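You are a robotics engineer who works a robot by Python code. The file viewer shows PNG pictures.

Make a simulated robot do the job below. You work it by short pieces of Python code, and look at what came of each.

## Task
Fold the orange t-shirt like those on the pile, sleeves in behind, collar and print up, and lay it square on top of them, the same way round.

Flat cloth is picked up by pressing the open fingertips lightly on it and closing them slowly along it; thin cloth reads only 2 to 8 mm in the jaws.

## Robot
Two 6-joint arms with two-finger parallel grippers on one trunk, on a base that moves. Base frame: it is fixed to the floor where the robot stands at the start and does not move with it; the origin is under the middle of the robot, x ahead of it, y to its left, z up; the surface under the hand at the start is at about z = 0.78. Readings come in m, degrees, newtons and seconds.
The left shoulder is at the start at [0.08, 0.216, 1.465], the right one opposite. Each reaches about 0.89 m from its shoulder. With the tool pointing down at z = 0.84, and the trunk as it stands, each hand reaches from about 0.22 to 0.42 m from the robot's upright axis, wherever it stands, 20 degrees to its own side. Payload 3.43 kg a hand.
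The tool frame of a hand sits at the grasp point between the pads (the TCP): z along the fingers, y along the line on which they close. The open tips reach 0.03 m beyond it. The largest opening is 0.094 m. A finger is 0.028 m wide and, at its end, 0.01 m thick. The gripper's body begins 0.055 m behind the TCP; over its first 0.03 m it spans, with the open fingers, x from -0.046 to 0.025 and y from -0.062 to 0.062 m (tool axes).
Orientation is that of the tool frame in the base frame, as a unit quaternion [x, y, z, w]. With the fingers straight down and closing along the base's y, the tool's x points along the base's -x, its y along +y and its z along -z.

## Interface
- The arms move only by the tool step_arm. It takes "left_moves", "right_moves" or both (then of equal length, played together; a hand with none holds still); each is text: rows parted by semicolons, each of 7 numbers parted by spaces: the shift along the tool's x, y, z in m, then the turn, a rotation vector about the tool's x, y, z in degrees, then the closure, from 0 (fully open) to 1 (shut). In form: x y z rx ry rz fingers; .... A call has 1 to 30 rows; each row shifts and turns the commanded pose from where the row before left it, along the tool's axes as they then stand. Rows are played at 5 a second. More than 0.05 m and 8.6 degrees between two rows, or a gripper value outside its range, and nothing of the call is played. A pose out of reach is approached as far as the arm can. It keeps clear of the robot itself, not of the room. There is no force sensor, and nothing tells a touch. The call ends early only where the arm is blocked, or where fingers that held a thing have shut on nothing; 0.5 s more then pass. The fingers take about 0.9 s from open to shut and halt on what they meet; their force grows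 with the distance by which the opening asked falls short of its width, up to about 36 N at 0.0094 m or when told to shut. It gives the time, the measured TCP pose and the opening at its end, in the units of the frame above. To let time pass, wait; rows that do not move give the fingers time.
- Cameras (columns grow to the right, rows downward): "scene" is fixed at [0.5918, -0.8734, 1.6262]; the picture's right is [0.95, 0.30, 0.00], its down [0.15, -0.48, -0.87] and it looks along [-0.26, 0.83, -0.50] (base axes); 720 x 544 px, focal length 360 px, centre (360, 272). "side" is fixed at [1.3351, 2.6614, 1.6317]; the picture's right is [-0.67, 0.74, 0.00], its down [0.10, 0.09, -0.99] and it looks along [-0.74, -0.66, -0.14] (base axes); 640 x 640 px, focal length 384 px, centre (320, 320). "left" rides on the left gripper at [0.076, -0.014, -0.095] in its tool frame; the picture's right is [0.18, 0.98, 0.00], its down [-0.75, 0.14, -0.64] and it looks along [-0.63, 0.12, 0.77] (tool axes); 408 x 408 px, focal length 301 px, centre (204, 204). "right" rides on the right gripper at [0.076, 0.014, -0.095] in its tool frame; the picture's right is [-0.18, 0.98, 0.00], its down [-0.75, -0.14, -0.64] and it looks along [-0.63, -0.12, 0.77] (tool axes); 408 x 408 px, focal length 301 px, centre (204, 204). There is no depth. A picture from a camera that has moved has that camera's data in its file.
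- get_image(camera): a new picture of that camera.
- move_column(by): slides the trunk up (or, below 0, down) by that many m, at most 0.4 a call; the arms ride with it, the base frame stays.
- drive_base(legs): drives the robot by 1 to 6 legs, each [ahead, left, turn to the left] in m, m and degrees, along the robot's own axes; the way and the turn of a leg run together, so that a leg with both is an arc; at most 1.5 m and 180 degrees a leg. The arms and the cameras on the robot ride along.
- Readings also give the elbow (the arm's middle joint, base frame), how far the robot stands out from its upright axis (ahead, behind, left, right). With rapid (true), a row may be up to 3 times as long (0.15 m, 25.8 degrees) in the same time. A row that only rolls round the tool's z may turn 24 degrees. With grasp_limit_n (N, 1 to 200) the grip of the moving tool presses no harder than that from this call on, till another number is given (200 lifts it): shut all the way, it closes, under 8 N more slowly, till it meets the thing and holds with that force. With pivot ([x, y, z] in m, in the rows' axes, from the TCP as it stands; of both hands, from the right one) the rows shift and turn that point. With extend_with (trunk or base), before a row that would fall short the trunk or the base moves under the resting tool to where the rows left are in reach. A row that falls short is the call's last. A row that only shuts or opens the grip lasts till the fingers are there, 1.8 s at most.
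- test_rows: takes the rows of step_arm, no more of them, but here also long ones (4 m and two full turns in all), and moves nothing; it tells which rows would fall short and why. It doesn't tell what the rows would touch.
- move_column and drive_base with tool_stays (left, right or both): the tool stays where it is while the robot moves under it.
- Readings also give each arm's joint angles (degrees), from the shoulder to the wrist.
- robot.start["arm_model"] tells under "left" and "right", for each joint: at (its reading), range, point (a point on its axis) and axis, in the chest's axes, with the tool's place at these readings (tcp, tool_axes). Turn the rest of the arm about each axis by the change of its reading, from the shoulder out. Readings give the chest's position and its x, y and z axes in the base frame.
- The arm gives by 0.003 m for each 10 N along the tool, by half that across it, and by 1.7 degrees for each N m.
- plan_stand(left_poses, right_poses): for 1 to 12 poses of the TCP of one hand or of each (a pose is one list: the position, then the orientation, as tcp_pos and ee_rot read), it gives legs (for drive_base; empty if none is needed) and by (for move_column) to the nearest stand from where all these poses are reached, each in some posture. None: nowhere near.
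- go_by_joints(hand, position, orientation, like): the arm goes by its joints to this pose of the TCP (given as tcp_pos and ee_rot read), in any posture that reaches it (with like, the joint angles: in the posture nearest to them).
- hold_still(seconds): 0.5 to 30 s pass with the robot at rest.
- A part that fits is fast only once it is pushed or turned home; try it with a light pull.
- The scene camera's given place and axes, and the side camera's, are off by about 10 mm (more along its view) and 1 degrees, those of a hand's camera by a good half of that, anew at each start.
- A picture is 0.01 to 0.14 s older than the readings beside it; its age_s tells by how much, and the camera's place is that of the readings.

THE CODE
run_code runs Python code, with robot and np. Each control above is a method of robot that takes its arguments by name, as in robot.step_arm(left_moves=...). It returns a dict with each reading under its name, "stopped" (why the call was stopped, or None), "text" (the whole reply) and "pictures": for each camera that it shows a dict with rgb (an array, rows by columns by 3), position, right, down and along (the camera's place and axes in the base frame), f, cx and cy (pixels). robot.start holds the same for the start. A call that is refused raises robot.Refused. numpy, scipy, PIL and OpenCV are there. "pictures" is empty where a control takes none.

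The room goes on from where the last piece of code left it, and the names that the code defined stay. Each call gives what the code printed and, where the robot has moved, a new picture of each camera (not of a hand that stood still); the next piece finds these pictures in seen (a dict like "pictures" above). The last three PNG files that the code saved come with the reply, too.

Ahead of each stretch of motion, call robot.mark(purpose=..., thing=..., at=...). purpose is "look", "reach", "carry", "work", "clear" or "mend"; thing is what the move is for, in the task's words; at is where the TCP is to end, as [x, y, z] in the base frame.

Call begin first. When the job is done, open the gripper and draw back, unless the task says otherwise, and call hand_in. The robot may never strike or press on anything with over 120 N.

Request:
begin()

```text
The code runs in /workdir/runs/start0.
clock: 0.0
left_tcp_pos: [0.4537, -0.0806, 1.0127]
left_ee_rot: [0.0, 1.0, 0.0, 0.0]
left_finger_gap: 0.0939
left_joint angles: [-38.4, 21.3, 0.0, 89.3, 0.0, -110.6, 38.4]
left_elbow: [0.21, 0.112, 1.141]
right_tcp_pos: [0.3174, -0.3332, 0.9915]
right_ee_rot: [0.0, 1.0, 0.0, 0.001]
right_finger_gap: 0.0939
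right_joint angles: [26.4, -12.3, 0.0, 126.0, 0.1, -113.7, -26.4]
right_elbow: [0.043, -0.197, 1.103]
trunk travel left (down, up): [-0.796, 0.044]
robot x, y, heading: [0.0018, 0.0005, -0.3]
stands out: [0.51, 0.33, 0.31, 0.4]
chest position: [0.0002, -0.0001, 1.4646]
chest axes: [[1.0, 0.0, -0.0002], [0.0, 1.0, 0.0001], [0.0002, -0.0001, 1.0]]
at 0 s; pictures: scene, right, left, side
```

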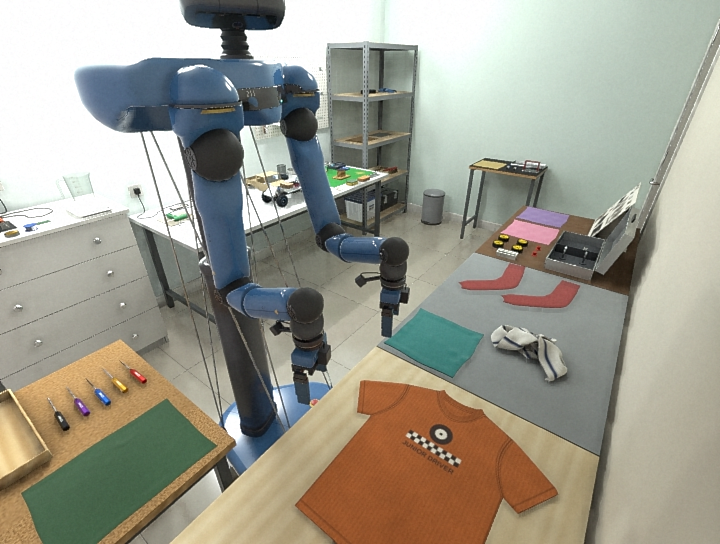

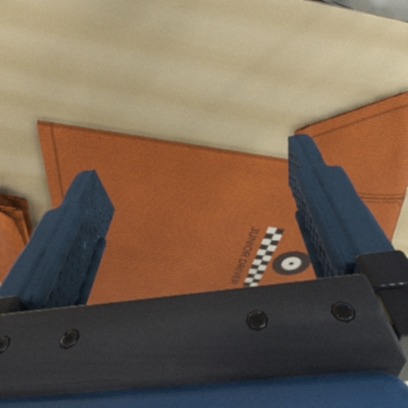

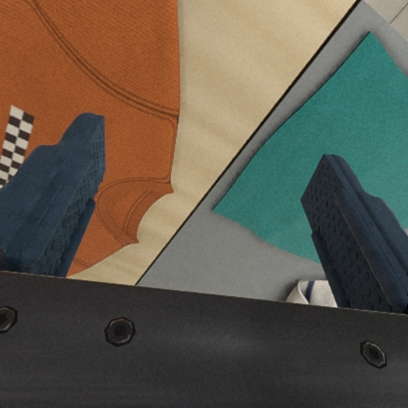

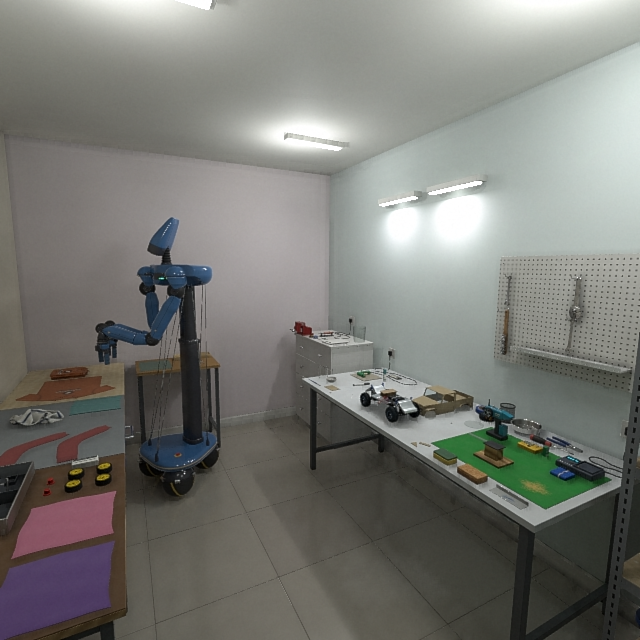

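```python
from PIL import Image
import cv2, json
S=robot.start
print(S.keys())
for k,p in S['pictures'].items():
    print(k,{kk:(v if kk!='rgb' else v.shape) for kk,v in p.items()})
print(S['arm_model'])
def save(rgb,name,box=None,scale=1):
    im=Image.fromarray(np.asarray(rgb).astype(np.uint8))
    if box: im=im.crop(box)
    im=im.resize((int(im.width*scale),int(im.height*scale)),Image.LANCZOS); im.save(name)
save(S['pictures']['side']['rgb'],'side_z.png',(0,320,200,460),6)
save(S['pictures']['scene']['rgb'],'scene_z.png',(160,300,640,544),3)
save(S['pictures']['right']['rgb'],'right_z.png',None,2.5)
```

```text
dict_keys(['stopped', 'text', 'clock', 'left_tcp_pos', 'left_ee_rot', 'left_finger_gap', 'left_joint angles', 'left_elbow', 'right_tcp_pos', 'right_ee_rot', 'right_finger_gap', 'right_joint angles', 'right_elbow', 'trunk travel left (down, up)', 'robot x, y, heading', 'stands out', 'chest position', 'chest axes', 'pictures', 'arm_model'])
scene {'position': array([ 0.5918, -0.8734,  1.6262]), 'right': array([0.9526, 0.3043, 0.    ]), 'down': array([ 0.1519, -0.4755, -0.8665]), 'along': array([-0.2637,  0.8254, -0.4991]), 'f': 359.9, 'cx': 360.0, 'cy': 272.0, 'age_s': 0.041, 'rgb': (544, 720, 3)}
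right {'position': array([ 0.2415, -0.3194,  1.0865]), 'right': array([1.841e-01, 9.829e-01, 7.000e-04]), 'down': array([ 0.753 , -0.1415,  0.6426]), 'along': array([ 0.6317, -0.1177, -0.7662]), 'f': 301.2, 'cx': 204.0, 'cy': 204.0, 'age_s': 0.032, 'rgb': (408, 408, 3)}
left {'position': array([ 0.3768, -0.0937,  1.1074]), 'right': array([-1.838e-01,  9.830e-01,  2.000e-04]), 'down': array([0.754 , 0.1408, 0.6417]), 'along': array([ 0.6308,  0.1181, -0.767 ]), 'f': 301.2, 'cx': 204.0, 'cy': 204.0, 'age_s': 0.015, 'rgb': (408, 408, 3)}
side {'position': array([1.3351, 2.6614, 1.6317]), 'right': array([-0.6673,  0.7448,  0.    ]), 'down': array([ 0.1035,  0.0927, -0.9903]), 'along': array([-0.7375, -0.6609, -0.1389]), 'f': 383.7, 'cx': 320.0, 'cy': 320.0, 'age_s': 0.028, 'rgb': (640, 640, 3)}
{'left': {'at': [-38.41, 21.34, 0.0, 89.29, 0.0, -110.63, 38.38], 'range': [[-107.0, 107.0], [-66.0, 124.0], [0.0, 0.0], [2.0, 147.0], [-164.0, 164.0], [-115.0, 115.0], [-172.0, 172.0]], 'point': [[0.0797, 0.2158, 0.1021], [0.0798, 0.2157, 0.0002], [0.1108, 0.1912, -0.1011], [0.2102, 0.1124, -0.3239], [0.2949, 0.0452, -0.3227], [0.4533, -0.0804, -0.2465], [0.4533, -0.0804, -0.3165]], 'axis': [[-0.0002, 0.0001, 1.0], [-0.6212, -0.7836, 0.0], [0.0, 0.0, 0.0], [-0.6212, -0.7836, 0.0], [-0.7333, 0.5814, -0.3526], [-0.6213, -0.7836, 0.0], [-0.0002, 0.0002, 1.0]], 'slides': [False, False, False, False, False, False, False], 'tcp': [0.4533, -0.0804, -0.4515], 'tool_axes': [[-1.0, 0.0005, -0.0002], [0.0005, 1.0, -0.0002], [0.0002, -0.0002, -1.0]]}, 'right': {'at': [26.39, -12.3, 0.0, 126.04, 0.06, -113.69, -26.36], 'range': [[-107.0, 107.0], [-66.0, 124.0], [0.0, 0.0], [2.0, 147.0], [-164.0, 164.0], [-115.0, 115.0], [-172.0, 172.0]], 'point': [[0.0797, -0.2155, 0.1021], [0.0798, -0.2155, 0.0002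], [0.059, -0.2052, -0.106], [0.0431, -0.1973, -0.3618], [0.1397, -0.2453, -0.3547], [0.3168, -0.3331, -0.2677], [0.3169, -0.3331, -0.3377]], 'axis': [[0.0002, -0.0001, -1.0], [-0.4445, -0.8958, 0.0], [0.0, 0.0, 0.0], [-0.4445, -0.8958, 0.0], [0.8199, -0.4068, 0.4028], [-0.4441, -0.896, -0.001], [0.0015, 0.0004, -1.0]], 'slides': [False, False, False, False, False, False, False], 'tcp': [0.3171, -0.3331, -0.4727], 'tool_axes': [[-1.0, 0.0002, -0.0015], [0.0002, 1.0, 0.0004], [0.0015, 0.0004, -1.0]]}}
at 0 s; pictures: side_z.png, scene_z.png, right_z.png
```

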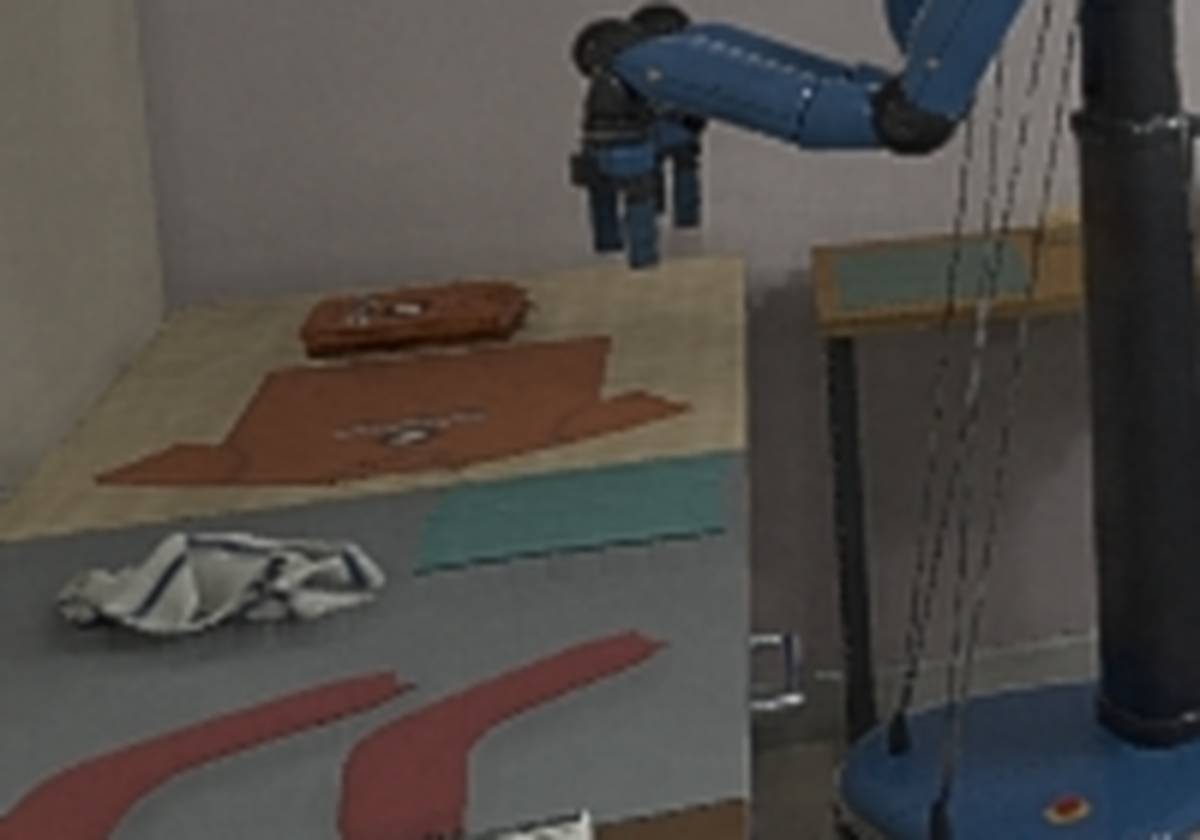

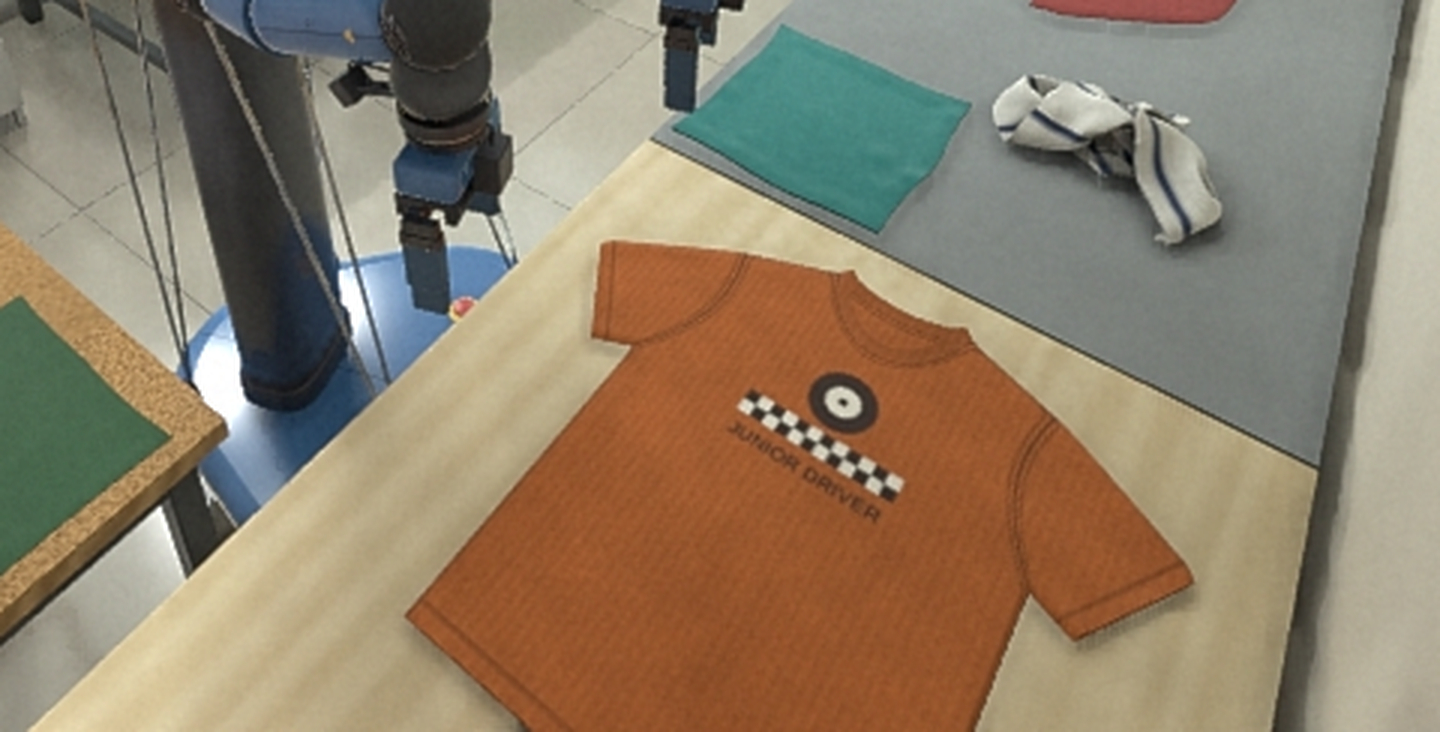

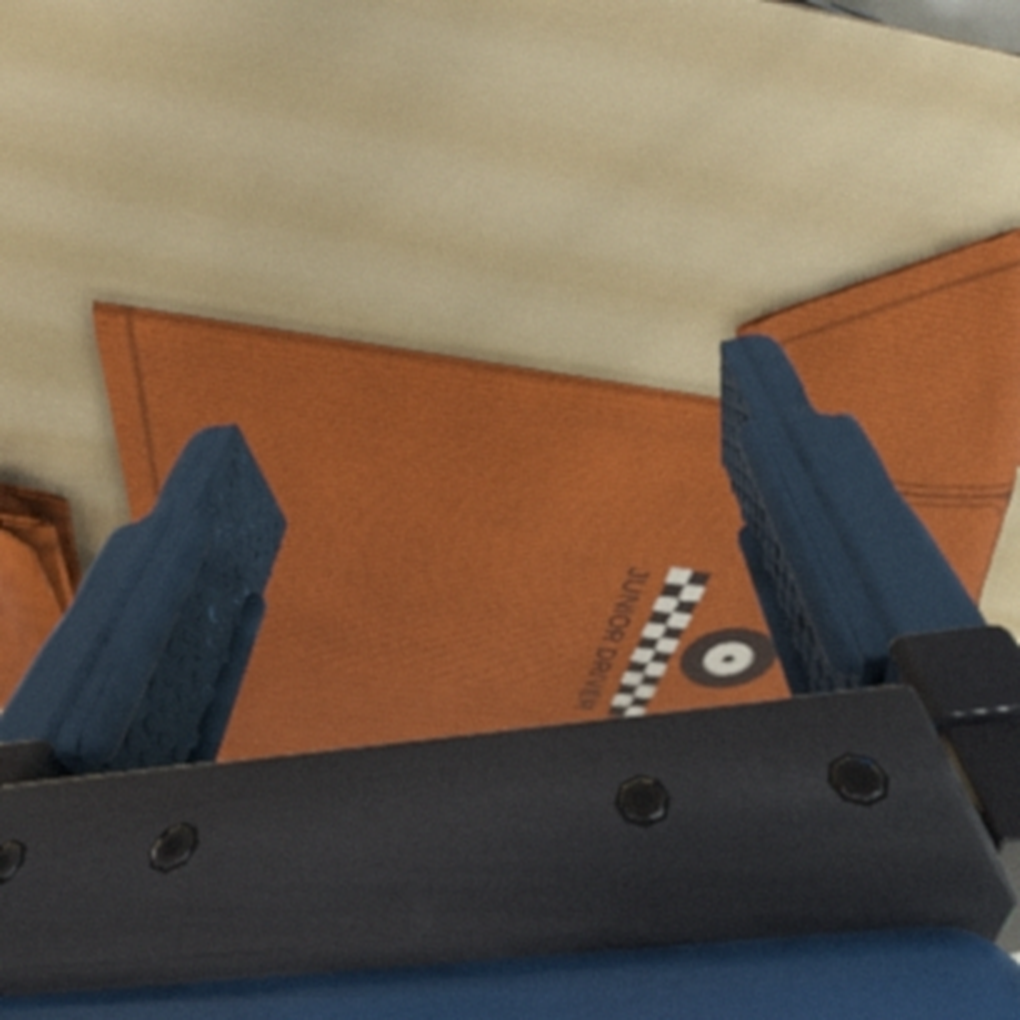

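```python
def proj(p,P):
    P=np.asarray(P,float); d=P-p['position']
    z=d@p['along']
    return np.stack([p['cx']+p['f']*(d@p['right'])/z, p['cy']+p['f']*(d@p['down'])/z],-1), z
def ray(p,u,v):
    return np.asarray(p['along'])+np.asarray(p['right'])*(u-p['cx'])/p['f']+np.asarray(p['down'])*(v-p['cy'])/p['f']
def bp(p,u,v,z=0.78):
    r=ray(p,u,v); t=(z-p['position'][2])/r[2]; return p['position']+t*r
def ortho(p,z=0.78,xr=(0.1,1.05),yr=(-1.1,0.15),res=0.001,grid=True):
    # picture: up = +x, left = +y
    xs=np.arange(xr[1],xr[0],-res); ys=np.arange(yr[1],yr[0],-res)
    X,Y=np.meshgrid(xs,ys,indexing='ij')
    uv,d=proj(p,np.stack([X,Y,np.full_like(X,z)],-1))
    uv[d<0.01]=-100
    im=cv2.remap(np.ascontiguousarray(p['rgb']).astype(np.uint8),(uv[...,0]-0.5).astype(np.float32),(uv[...,1]-0.5).astype(np.float32),cv2.INTER_CUBIC)
    if grid:
        ov=im.copy()
        for x in np.arange(np.ceil(xr[0]*20)/20,xr[1],0.05):
            r=int(round((xr[1]-x)/res)); cv2.line(ov,(0,r),(im.shape[1],r),(0,255,255),1); cv2.putText(im,'%.2f'%x,(2,r-2),0,0.4,(0,0,255),1);cv2.putText(ov,'%.2f'%x,(2,r-2),0,0.4,(0,0,255),1)
        for y in np.arange(np.ceil(yr[0]*20)/20,yr[1],0.05):
            c=int(round((yr[1]-y)/res)); cv2.line(ov,(c,0),(c,im.shape[0]),(0,255,255),1); cv2.putText(im,'%.2f'%y,(c+2,12),0,0.35,(0,0,255),1);cv2.putText(ov,'%.2f'%y,(c+2,12),0,0.35,(0,0,255),1)
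        im=cv2.addWeighted(ov,0.3,im,0.7,0)
    return im
P0=S['pictures']
for k in ['scene','right','side']:
    Image.fromarray(ortho(P0[k])).save(f'o_{k}.png')
```

```text
at 0 s; pictures: o_scene.png, o_right.png, o_side.png
```

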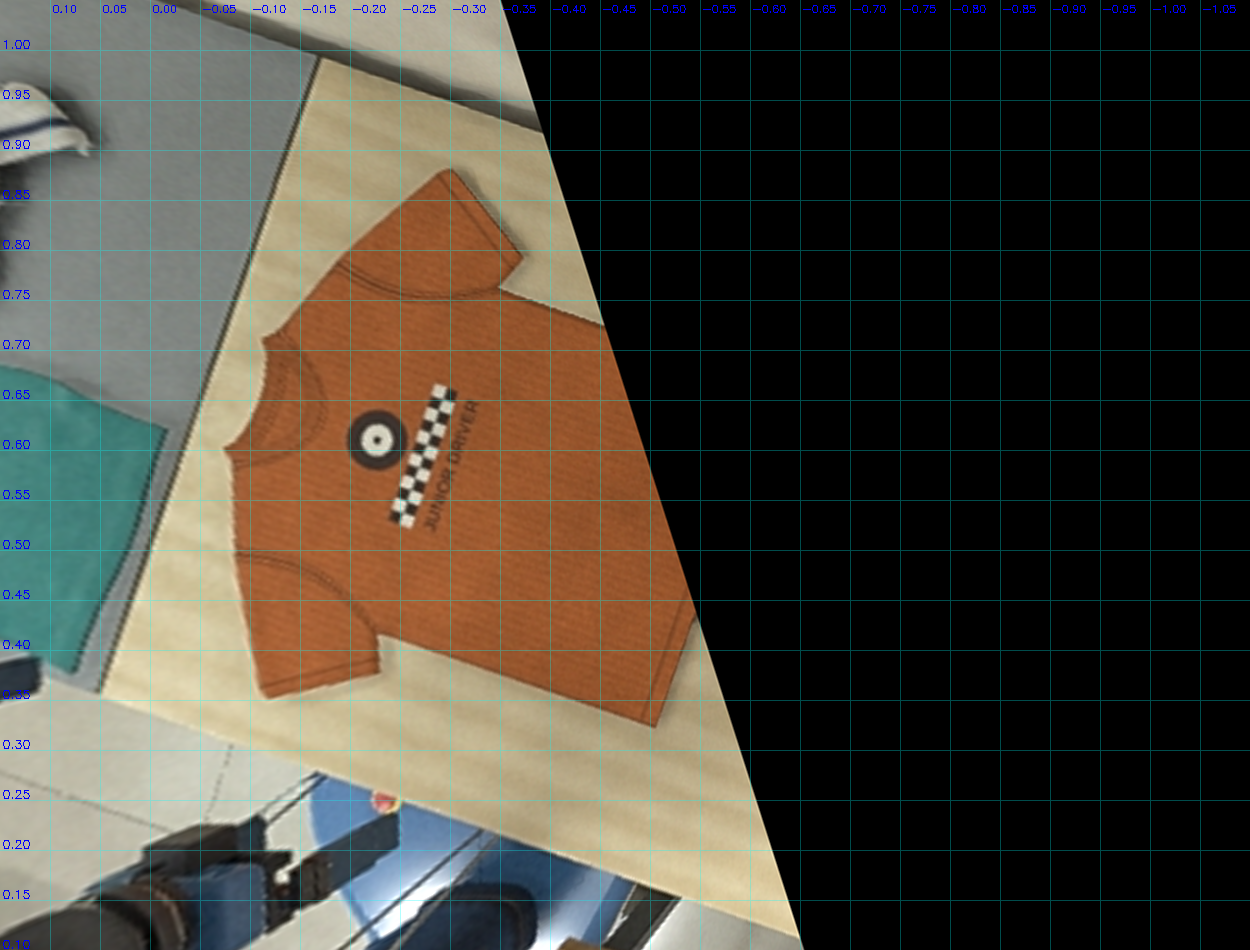

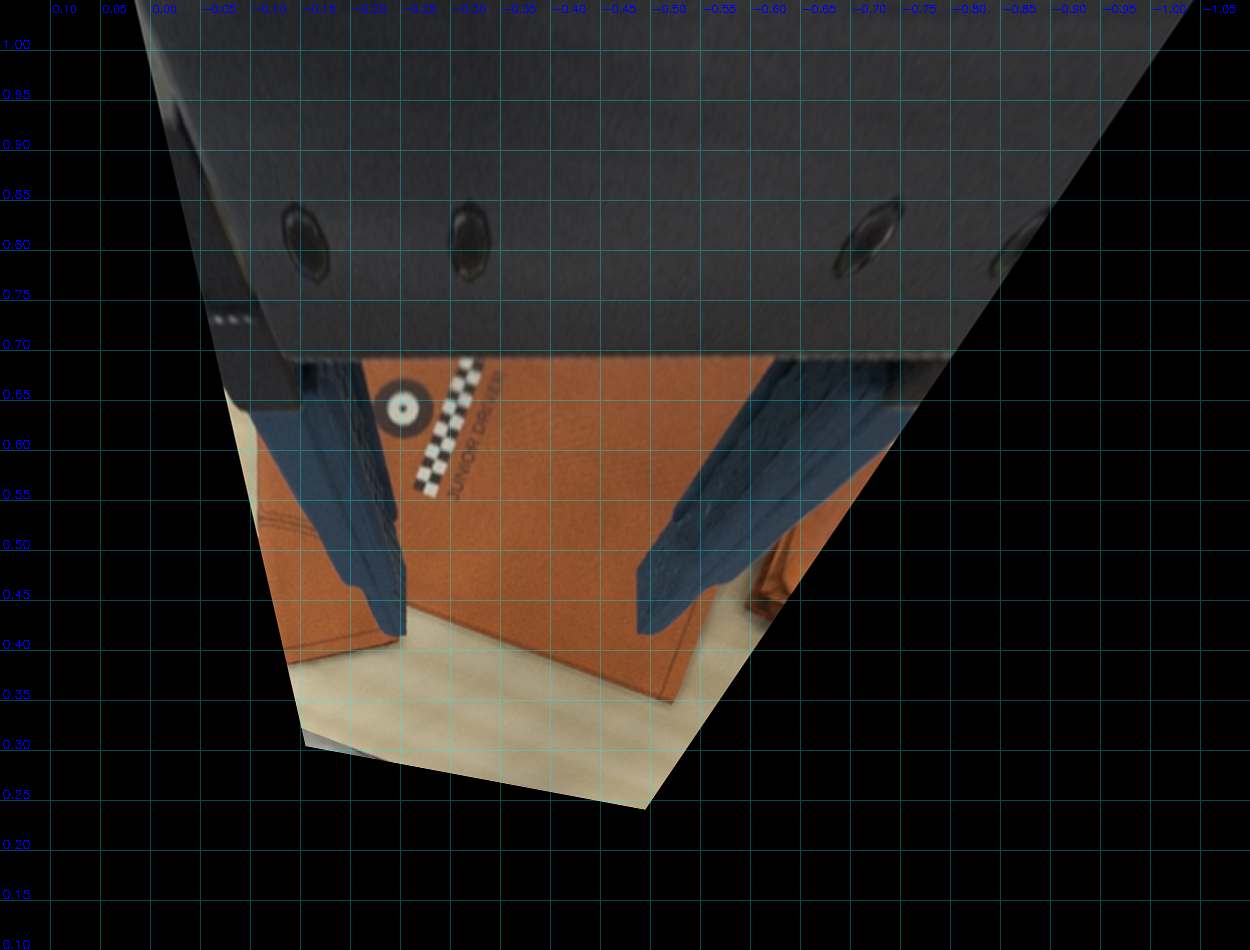

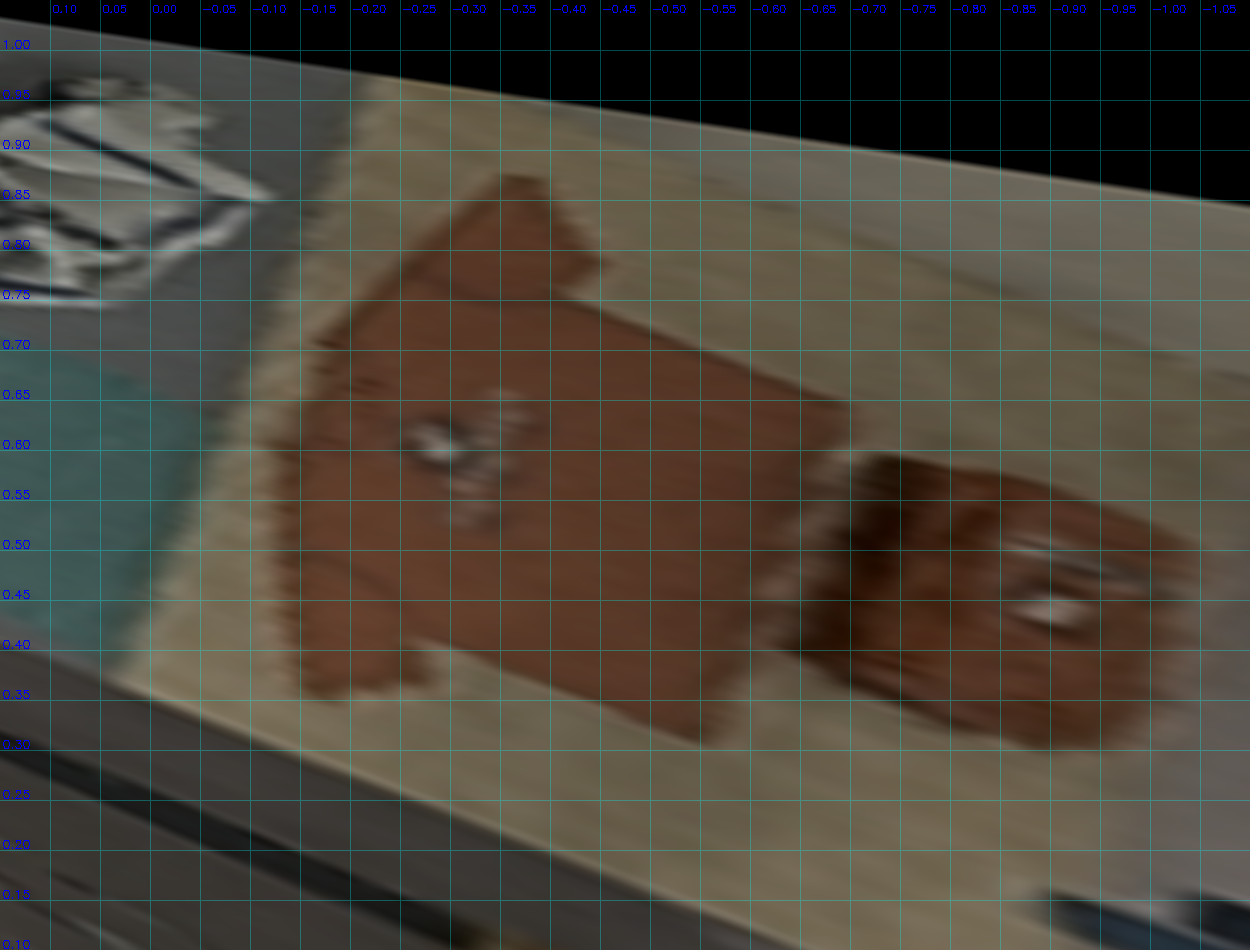

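```python
def tri(obs):
    A=np.zeros((3,3));b=np.zeros(3)
    for p,u,v in obs:
        r=ray(p,u,v); r=r/np.linalg.norm(r); M=np.eye(3)-np.outer(r,r); A+=M; b+=M@p['position']
    X=np.linalg.solve(A,b)
    return X,[np.round(proj(p,X)[0]-[u,v],1) for p,u,v in obs]
# average several pictures to cut the grain
def avg(cam,n=6):
    ps=[robot.get_image(camera=cam)['pictures'][cam] for _ in range(n)]
    q=dict(ps[0]); q['rgb']=np.mean([p['rgb'].astype(float) for p in ps],0).round().astype(np.uint8); return q
sc=avg('scene',3); sd=avg('side',6)
print('side table corner',tri([(sc,236,440),(sd,135.5,361.5)]))
print('wood corner',tri([(sc,377,346.5),(sd,124,395.5)]))
print('wheel print',tri([(sc,441,434),(sd,67.5,392.5)]))
print('wheel print',tri([(sc,441,434),(P0['right'],291.3,263.5)]))
print('hem corner',tri([(sc,295,505),(P0['right'],37.5,120.5)]))
for px in [(236,440),(122,340),(0,385),(110,544)]: print(px,bp(sc,*px,0.76))
save(np.clip(sd['rgb']*1.8,0,255),'side_z.png',(30,355,130,405),12)
save(np.clip(sd['rgb']*1.5,0,255),'side_z2.png',(60,200,300,520),3.5)
save(sc['rgb'],'scene_z.png',(60,0,460,480),2.4)
```

```text
side table corner (array([ 0.1167013 , -0.43621842,  0.86088459]), [array([-8.5, -9.2]), array([-3.3,  2.5])])
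wood corner (array([0.36594355, 0.04517982, 0.78105711]), [array([1.7, 1.3]), array([ 1. , -0.7])])
wheel print (array([ 0.61518793, -0.24132542,  0.79726207]), [array([2.1, 1.2]), array([ 1. , -0.3])])
wheel print (array([ 0.60771208, -0.25489815,  0.80979357]), [array([-0.9,  1.7]), array([3. , 1.9])])
hem corner (array([ 0.33394638, -0.51046797,  0.80082534]), [array([ 2.6, -0.6]), array([-5.3, -3.8])])
(236, 440) [ 0.09235012 -0.39543096  0.76      ]
(122, 340) [-0.53855459 -0.17511825  0.76      ]
(0, 385) [-0.72112636 -0.45586852  0.76      ]
(110, 544) [-0.01666521 -0.68224918  0.76      ]
at 0 s; pictures: side_z.png, side_z2.png, scene_z.png
```

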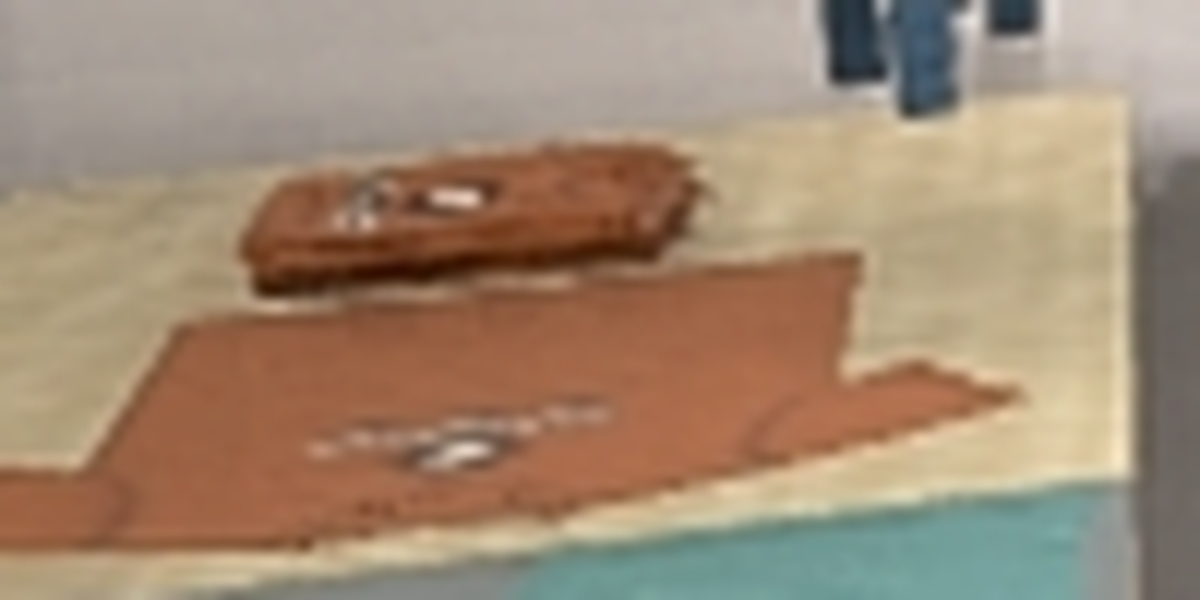

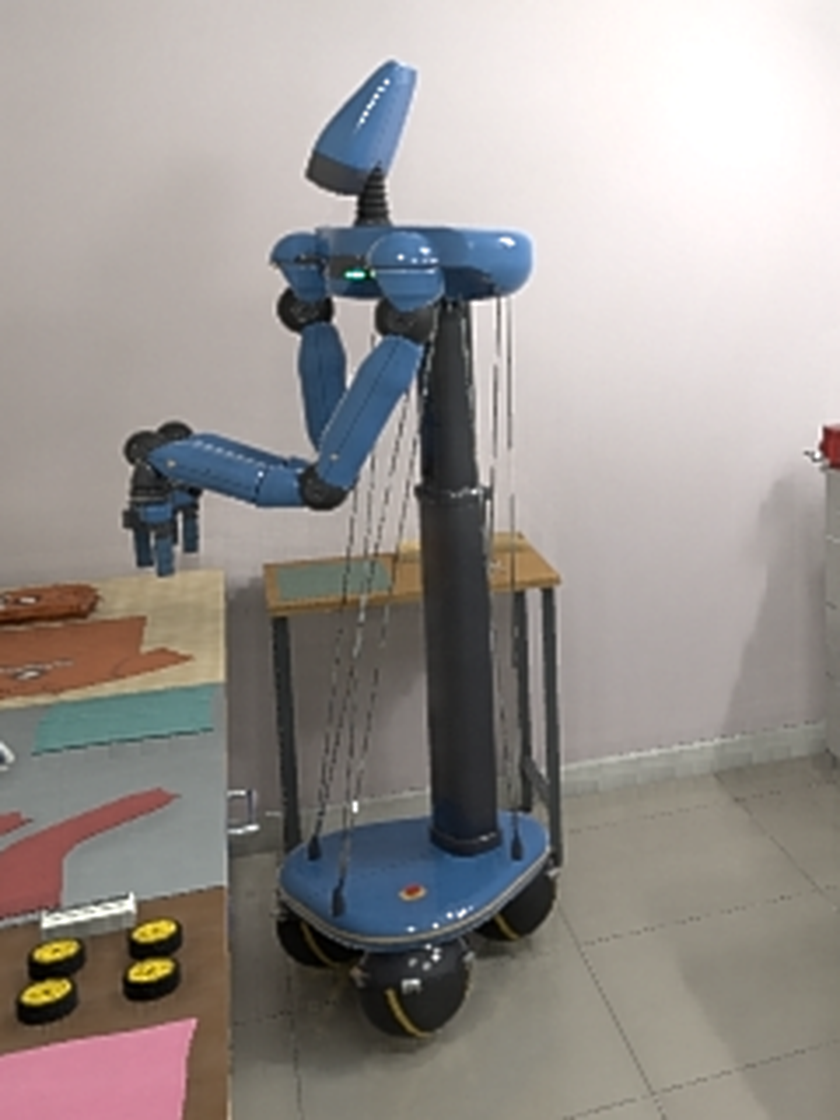

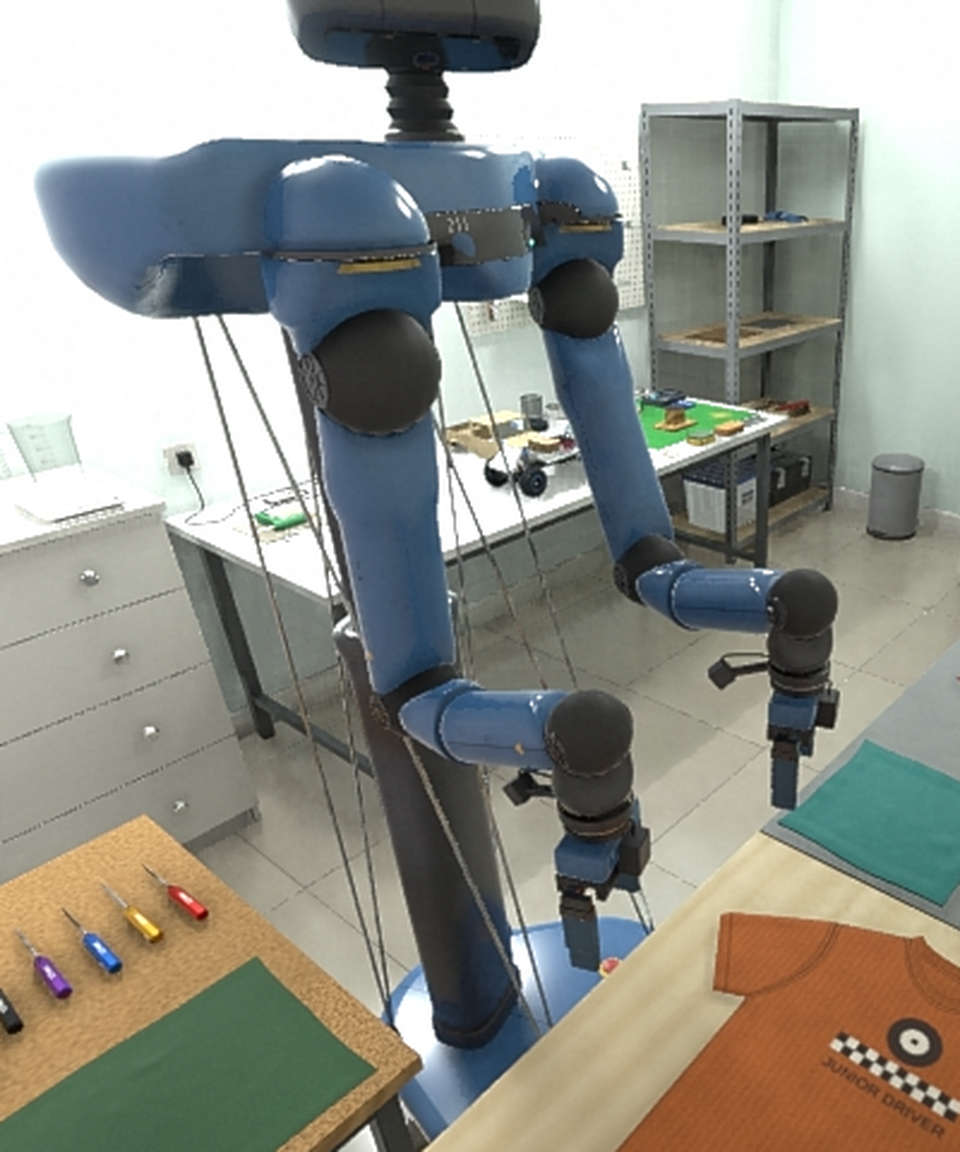

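```python
TH=np.radians(-19.0)
U=np.array([np.cos(TH),np.sin(TH),0]); V=np.array([-np.sin(TH),np.cos(TH),0]); Z=np.array([0,0,1.])
def t2b(u,v,z): return u*U+v*V+z*Z
def b2t(P): P=np.asarray(P); return np.array([P@U,P@V,P[2]])
np.set_printoptions(precision=4,suppress=True)
for n,px in dict(fl=(180,494),fr=(151.4,474),back=(207,467)).items(): print(n,bp(sd,*px,0.0))
print('estop',tri([(sc,314,403),(sd,177.8,454.8)]))
for z in (0.76,0.78,0.80,0.82,0.84,0.86):
    print(z,b2t(bp(sc,235,440,z)),b2t(bp(sc,122,340,z)),b2t(bp(sd,138,372,z)),b2t(bp(sd,220,365,z)))
save(np.clip(sd['rgb']*2.5,0,255),'side_z.png',(100,380,240,520),8)
save(np.clip(sd['rgb']*2.5,0,255),'side_z2.png',(0,440,200,640),5)
save(np.clip(sc['rgb']*1.0,0,255),'scene_z.png',(140,340,400,544),5)
```

```text
fl [0.0944 0.1899 0.    ]
fr [ 0.1099 -0.2316  0.    ]
back [-0.2432  0.002   0.    ]
estop (array([0.0571, 0.1365, 0.277 ]), [array([1.9, 1.7]), array([ 1.3, -1.1])])
0.76 [ 0.2139 -0.3454  0.76  ] [-0.4522 -0.3409  0.76  ] [ 0.2086 -0.4946  0.76  ] [-0.4469 -0.3905  0.76  ]
0.78 [ 0.2285 -0.3521  0.78  ] [-0.4223 -0.3477  0.78  ] [ 0.2129 -0.4155  0.78  ] [-0.4276 -0.3139  0.78  ]
0.8 [ 0.243  -0.3587  0.8   ] [-0.3923 -0.3544  0.8   ] [ 0.2172 -0.3365  0.8   ] [-0.4082 -0.2372  0.8   ]
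0.82 [ 0.2576 -0.3653  0.82  ] [-0.3624 -0.3612  0.82  ] [ 0.2215 -0.2574  0.82  ] [-0.3889 -0.1605  0.82  ]
0.84 [ 0.2721 -0.372   0.84  ] [-0.3325 -0.3679  0.84  ] [ 0.2258 -0.1784  0.84  ] [-0.3695 -0.0839  0.84  ]
0.86 [ 0.2867 -0.3786  0.86  ] [-0.3026 -0.3747  0.86  ] [ 0.2301 -0.0993  0.86  ] [-0.3502 -0.0072  0.86  ]
at 0 s; pictures: side_z.png, side_z2.png, scene_z.png
```

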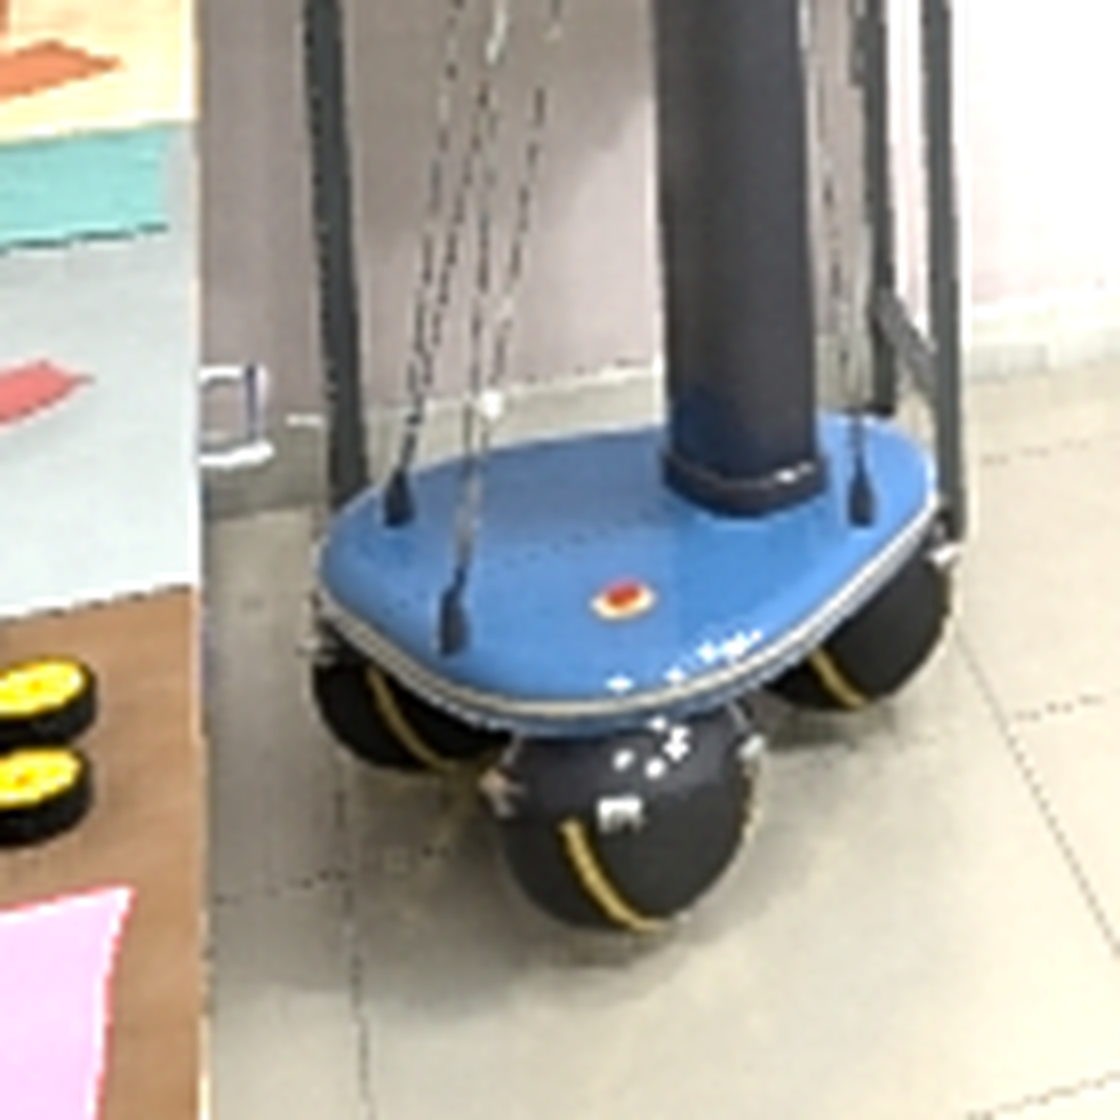

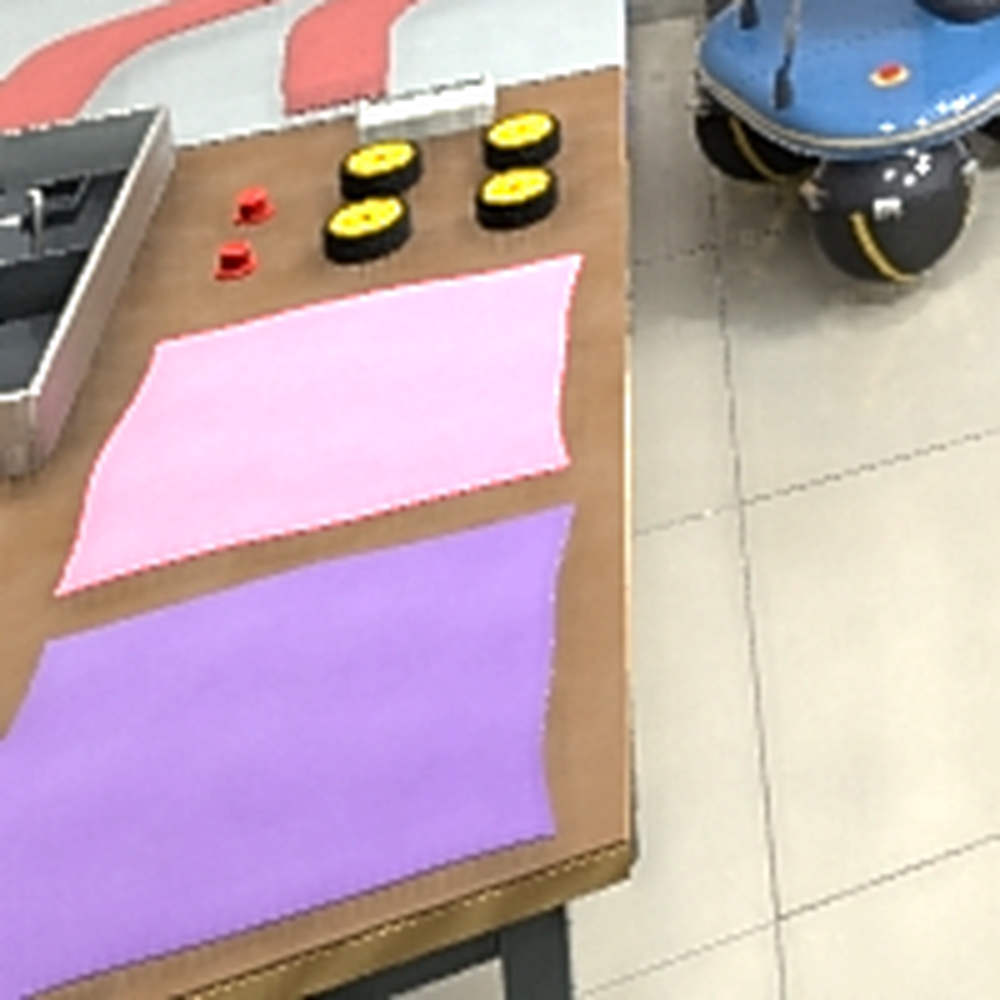

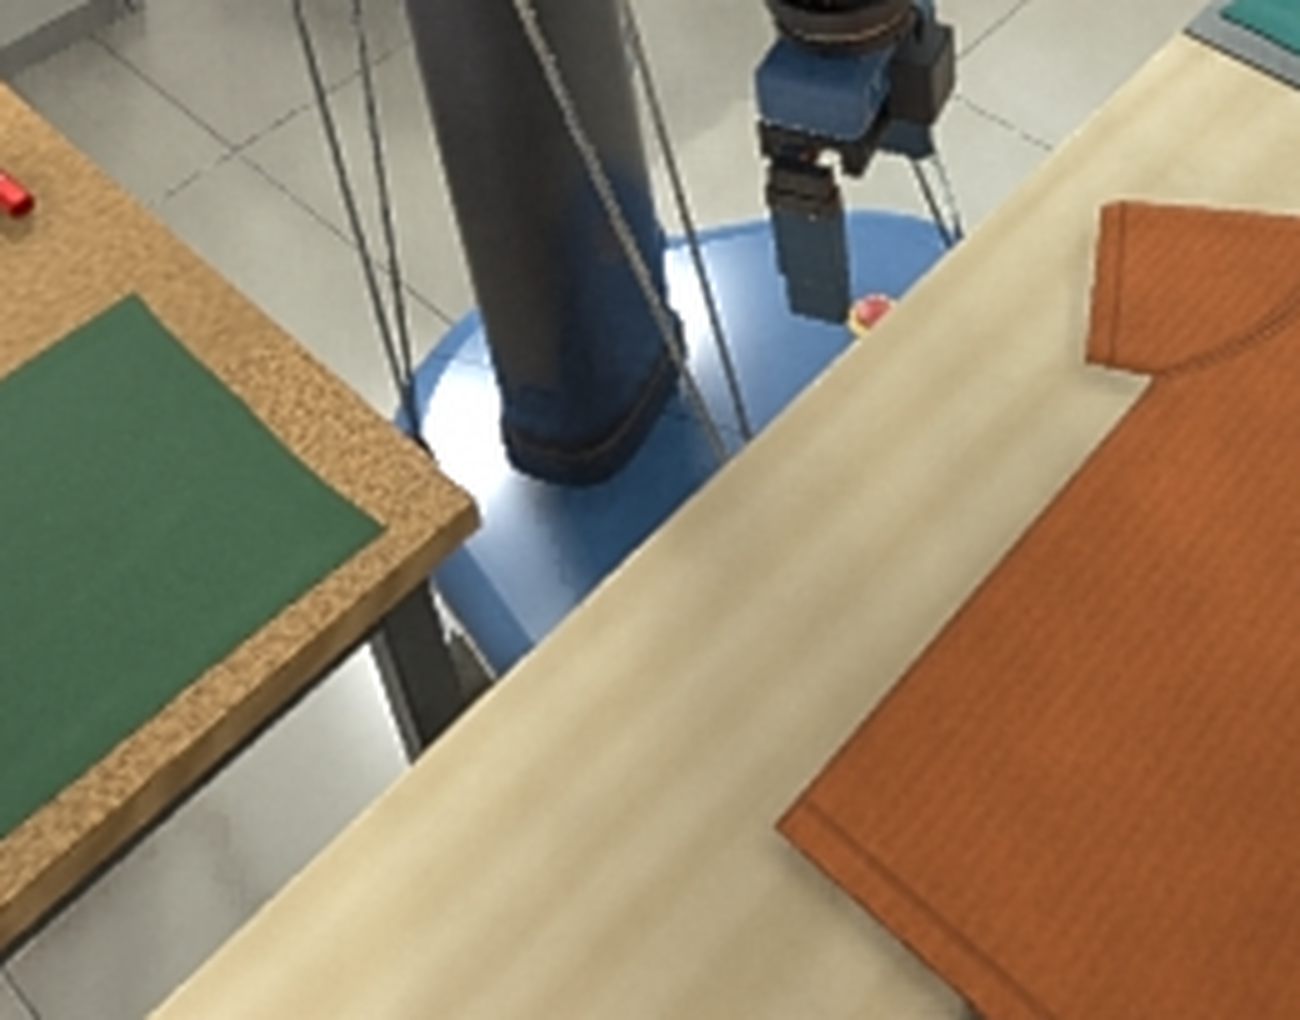

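```python
from scipy.spatial.transform import Rotation as Rot
def tips(pos,q,gap):
    R=Rot.from_quat(q).as_matrix(); out=[]
    for sy in (-1,1):
        for sx in (-1,1):
            for t in (0,0.01):
                out.append(np.asarray(pos)+R@np.array([sx*0.014,sy*(gap/2+t),0.03]))
    return np.array(out)
def overlay(p,pts,name,box,scale,gain=1):
    im=Image.fromarray(np.clip(p['rgb'].astype(float)*gain,0,255).astype(np.uint8)).crop(box); im=np.array(im.resize((int(im.width*scale),int(im.height*scale)),Image.LANCZOS))
    uv,_=proj(p,pts)
    for u,v in uv: cv2.circle(im,(int((u-box[0])*scale),int((v-box[1])*scale)),3,(255,0,0),-1)
    Image.fromarray(im).save(name)
pts=np.vstack([tips(S[h+'_tcp_pos'],S[h+'_ee_rot'],0.094) for h in('left','right')])
overlay(sc,pts,'a.png',(270,280,430,420),7,1.3)
overlay(P0['right'],tips(S['right_tcp_pos'],S['right_ee_rot'],0.094),'b.png',(0,80,408,330),3,1.5)
overlay(P0['left'],tips(S['left_tcp_pos'],S['left_ee_rot'],0.094),'c.png',(0,80,408,330),3,1.5)
print(proj(sc,pts)[0])
```

```text
[[400.3636 340.3487]
 [399.5708 342.716 ]
 [390.2316 338.2651]
 [389.3585 340.5966]
 [407.2045 319.9207]
 [407.8731 317.9243]
 [397.7702 318.1335]
 [398.5074 316.1648]
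 [316.3565 406.549 ]
 [314.5355 410.0798]
 [304.9733 403.4682]
 [303.0525 406.935 ]
 [331.814  376.5785]
 [333.3004 373.6966]
 [321.292  374.0145]
 [322.8626 371.1797]]
at 0 s; pictures: a.png, b.png, c.png
```

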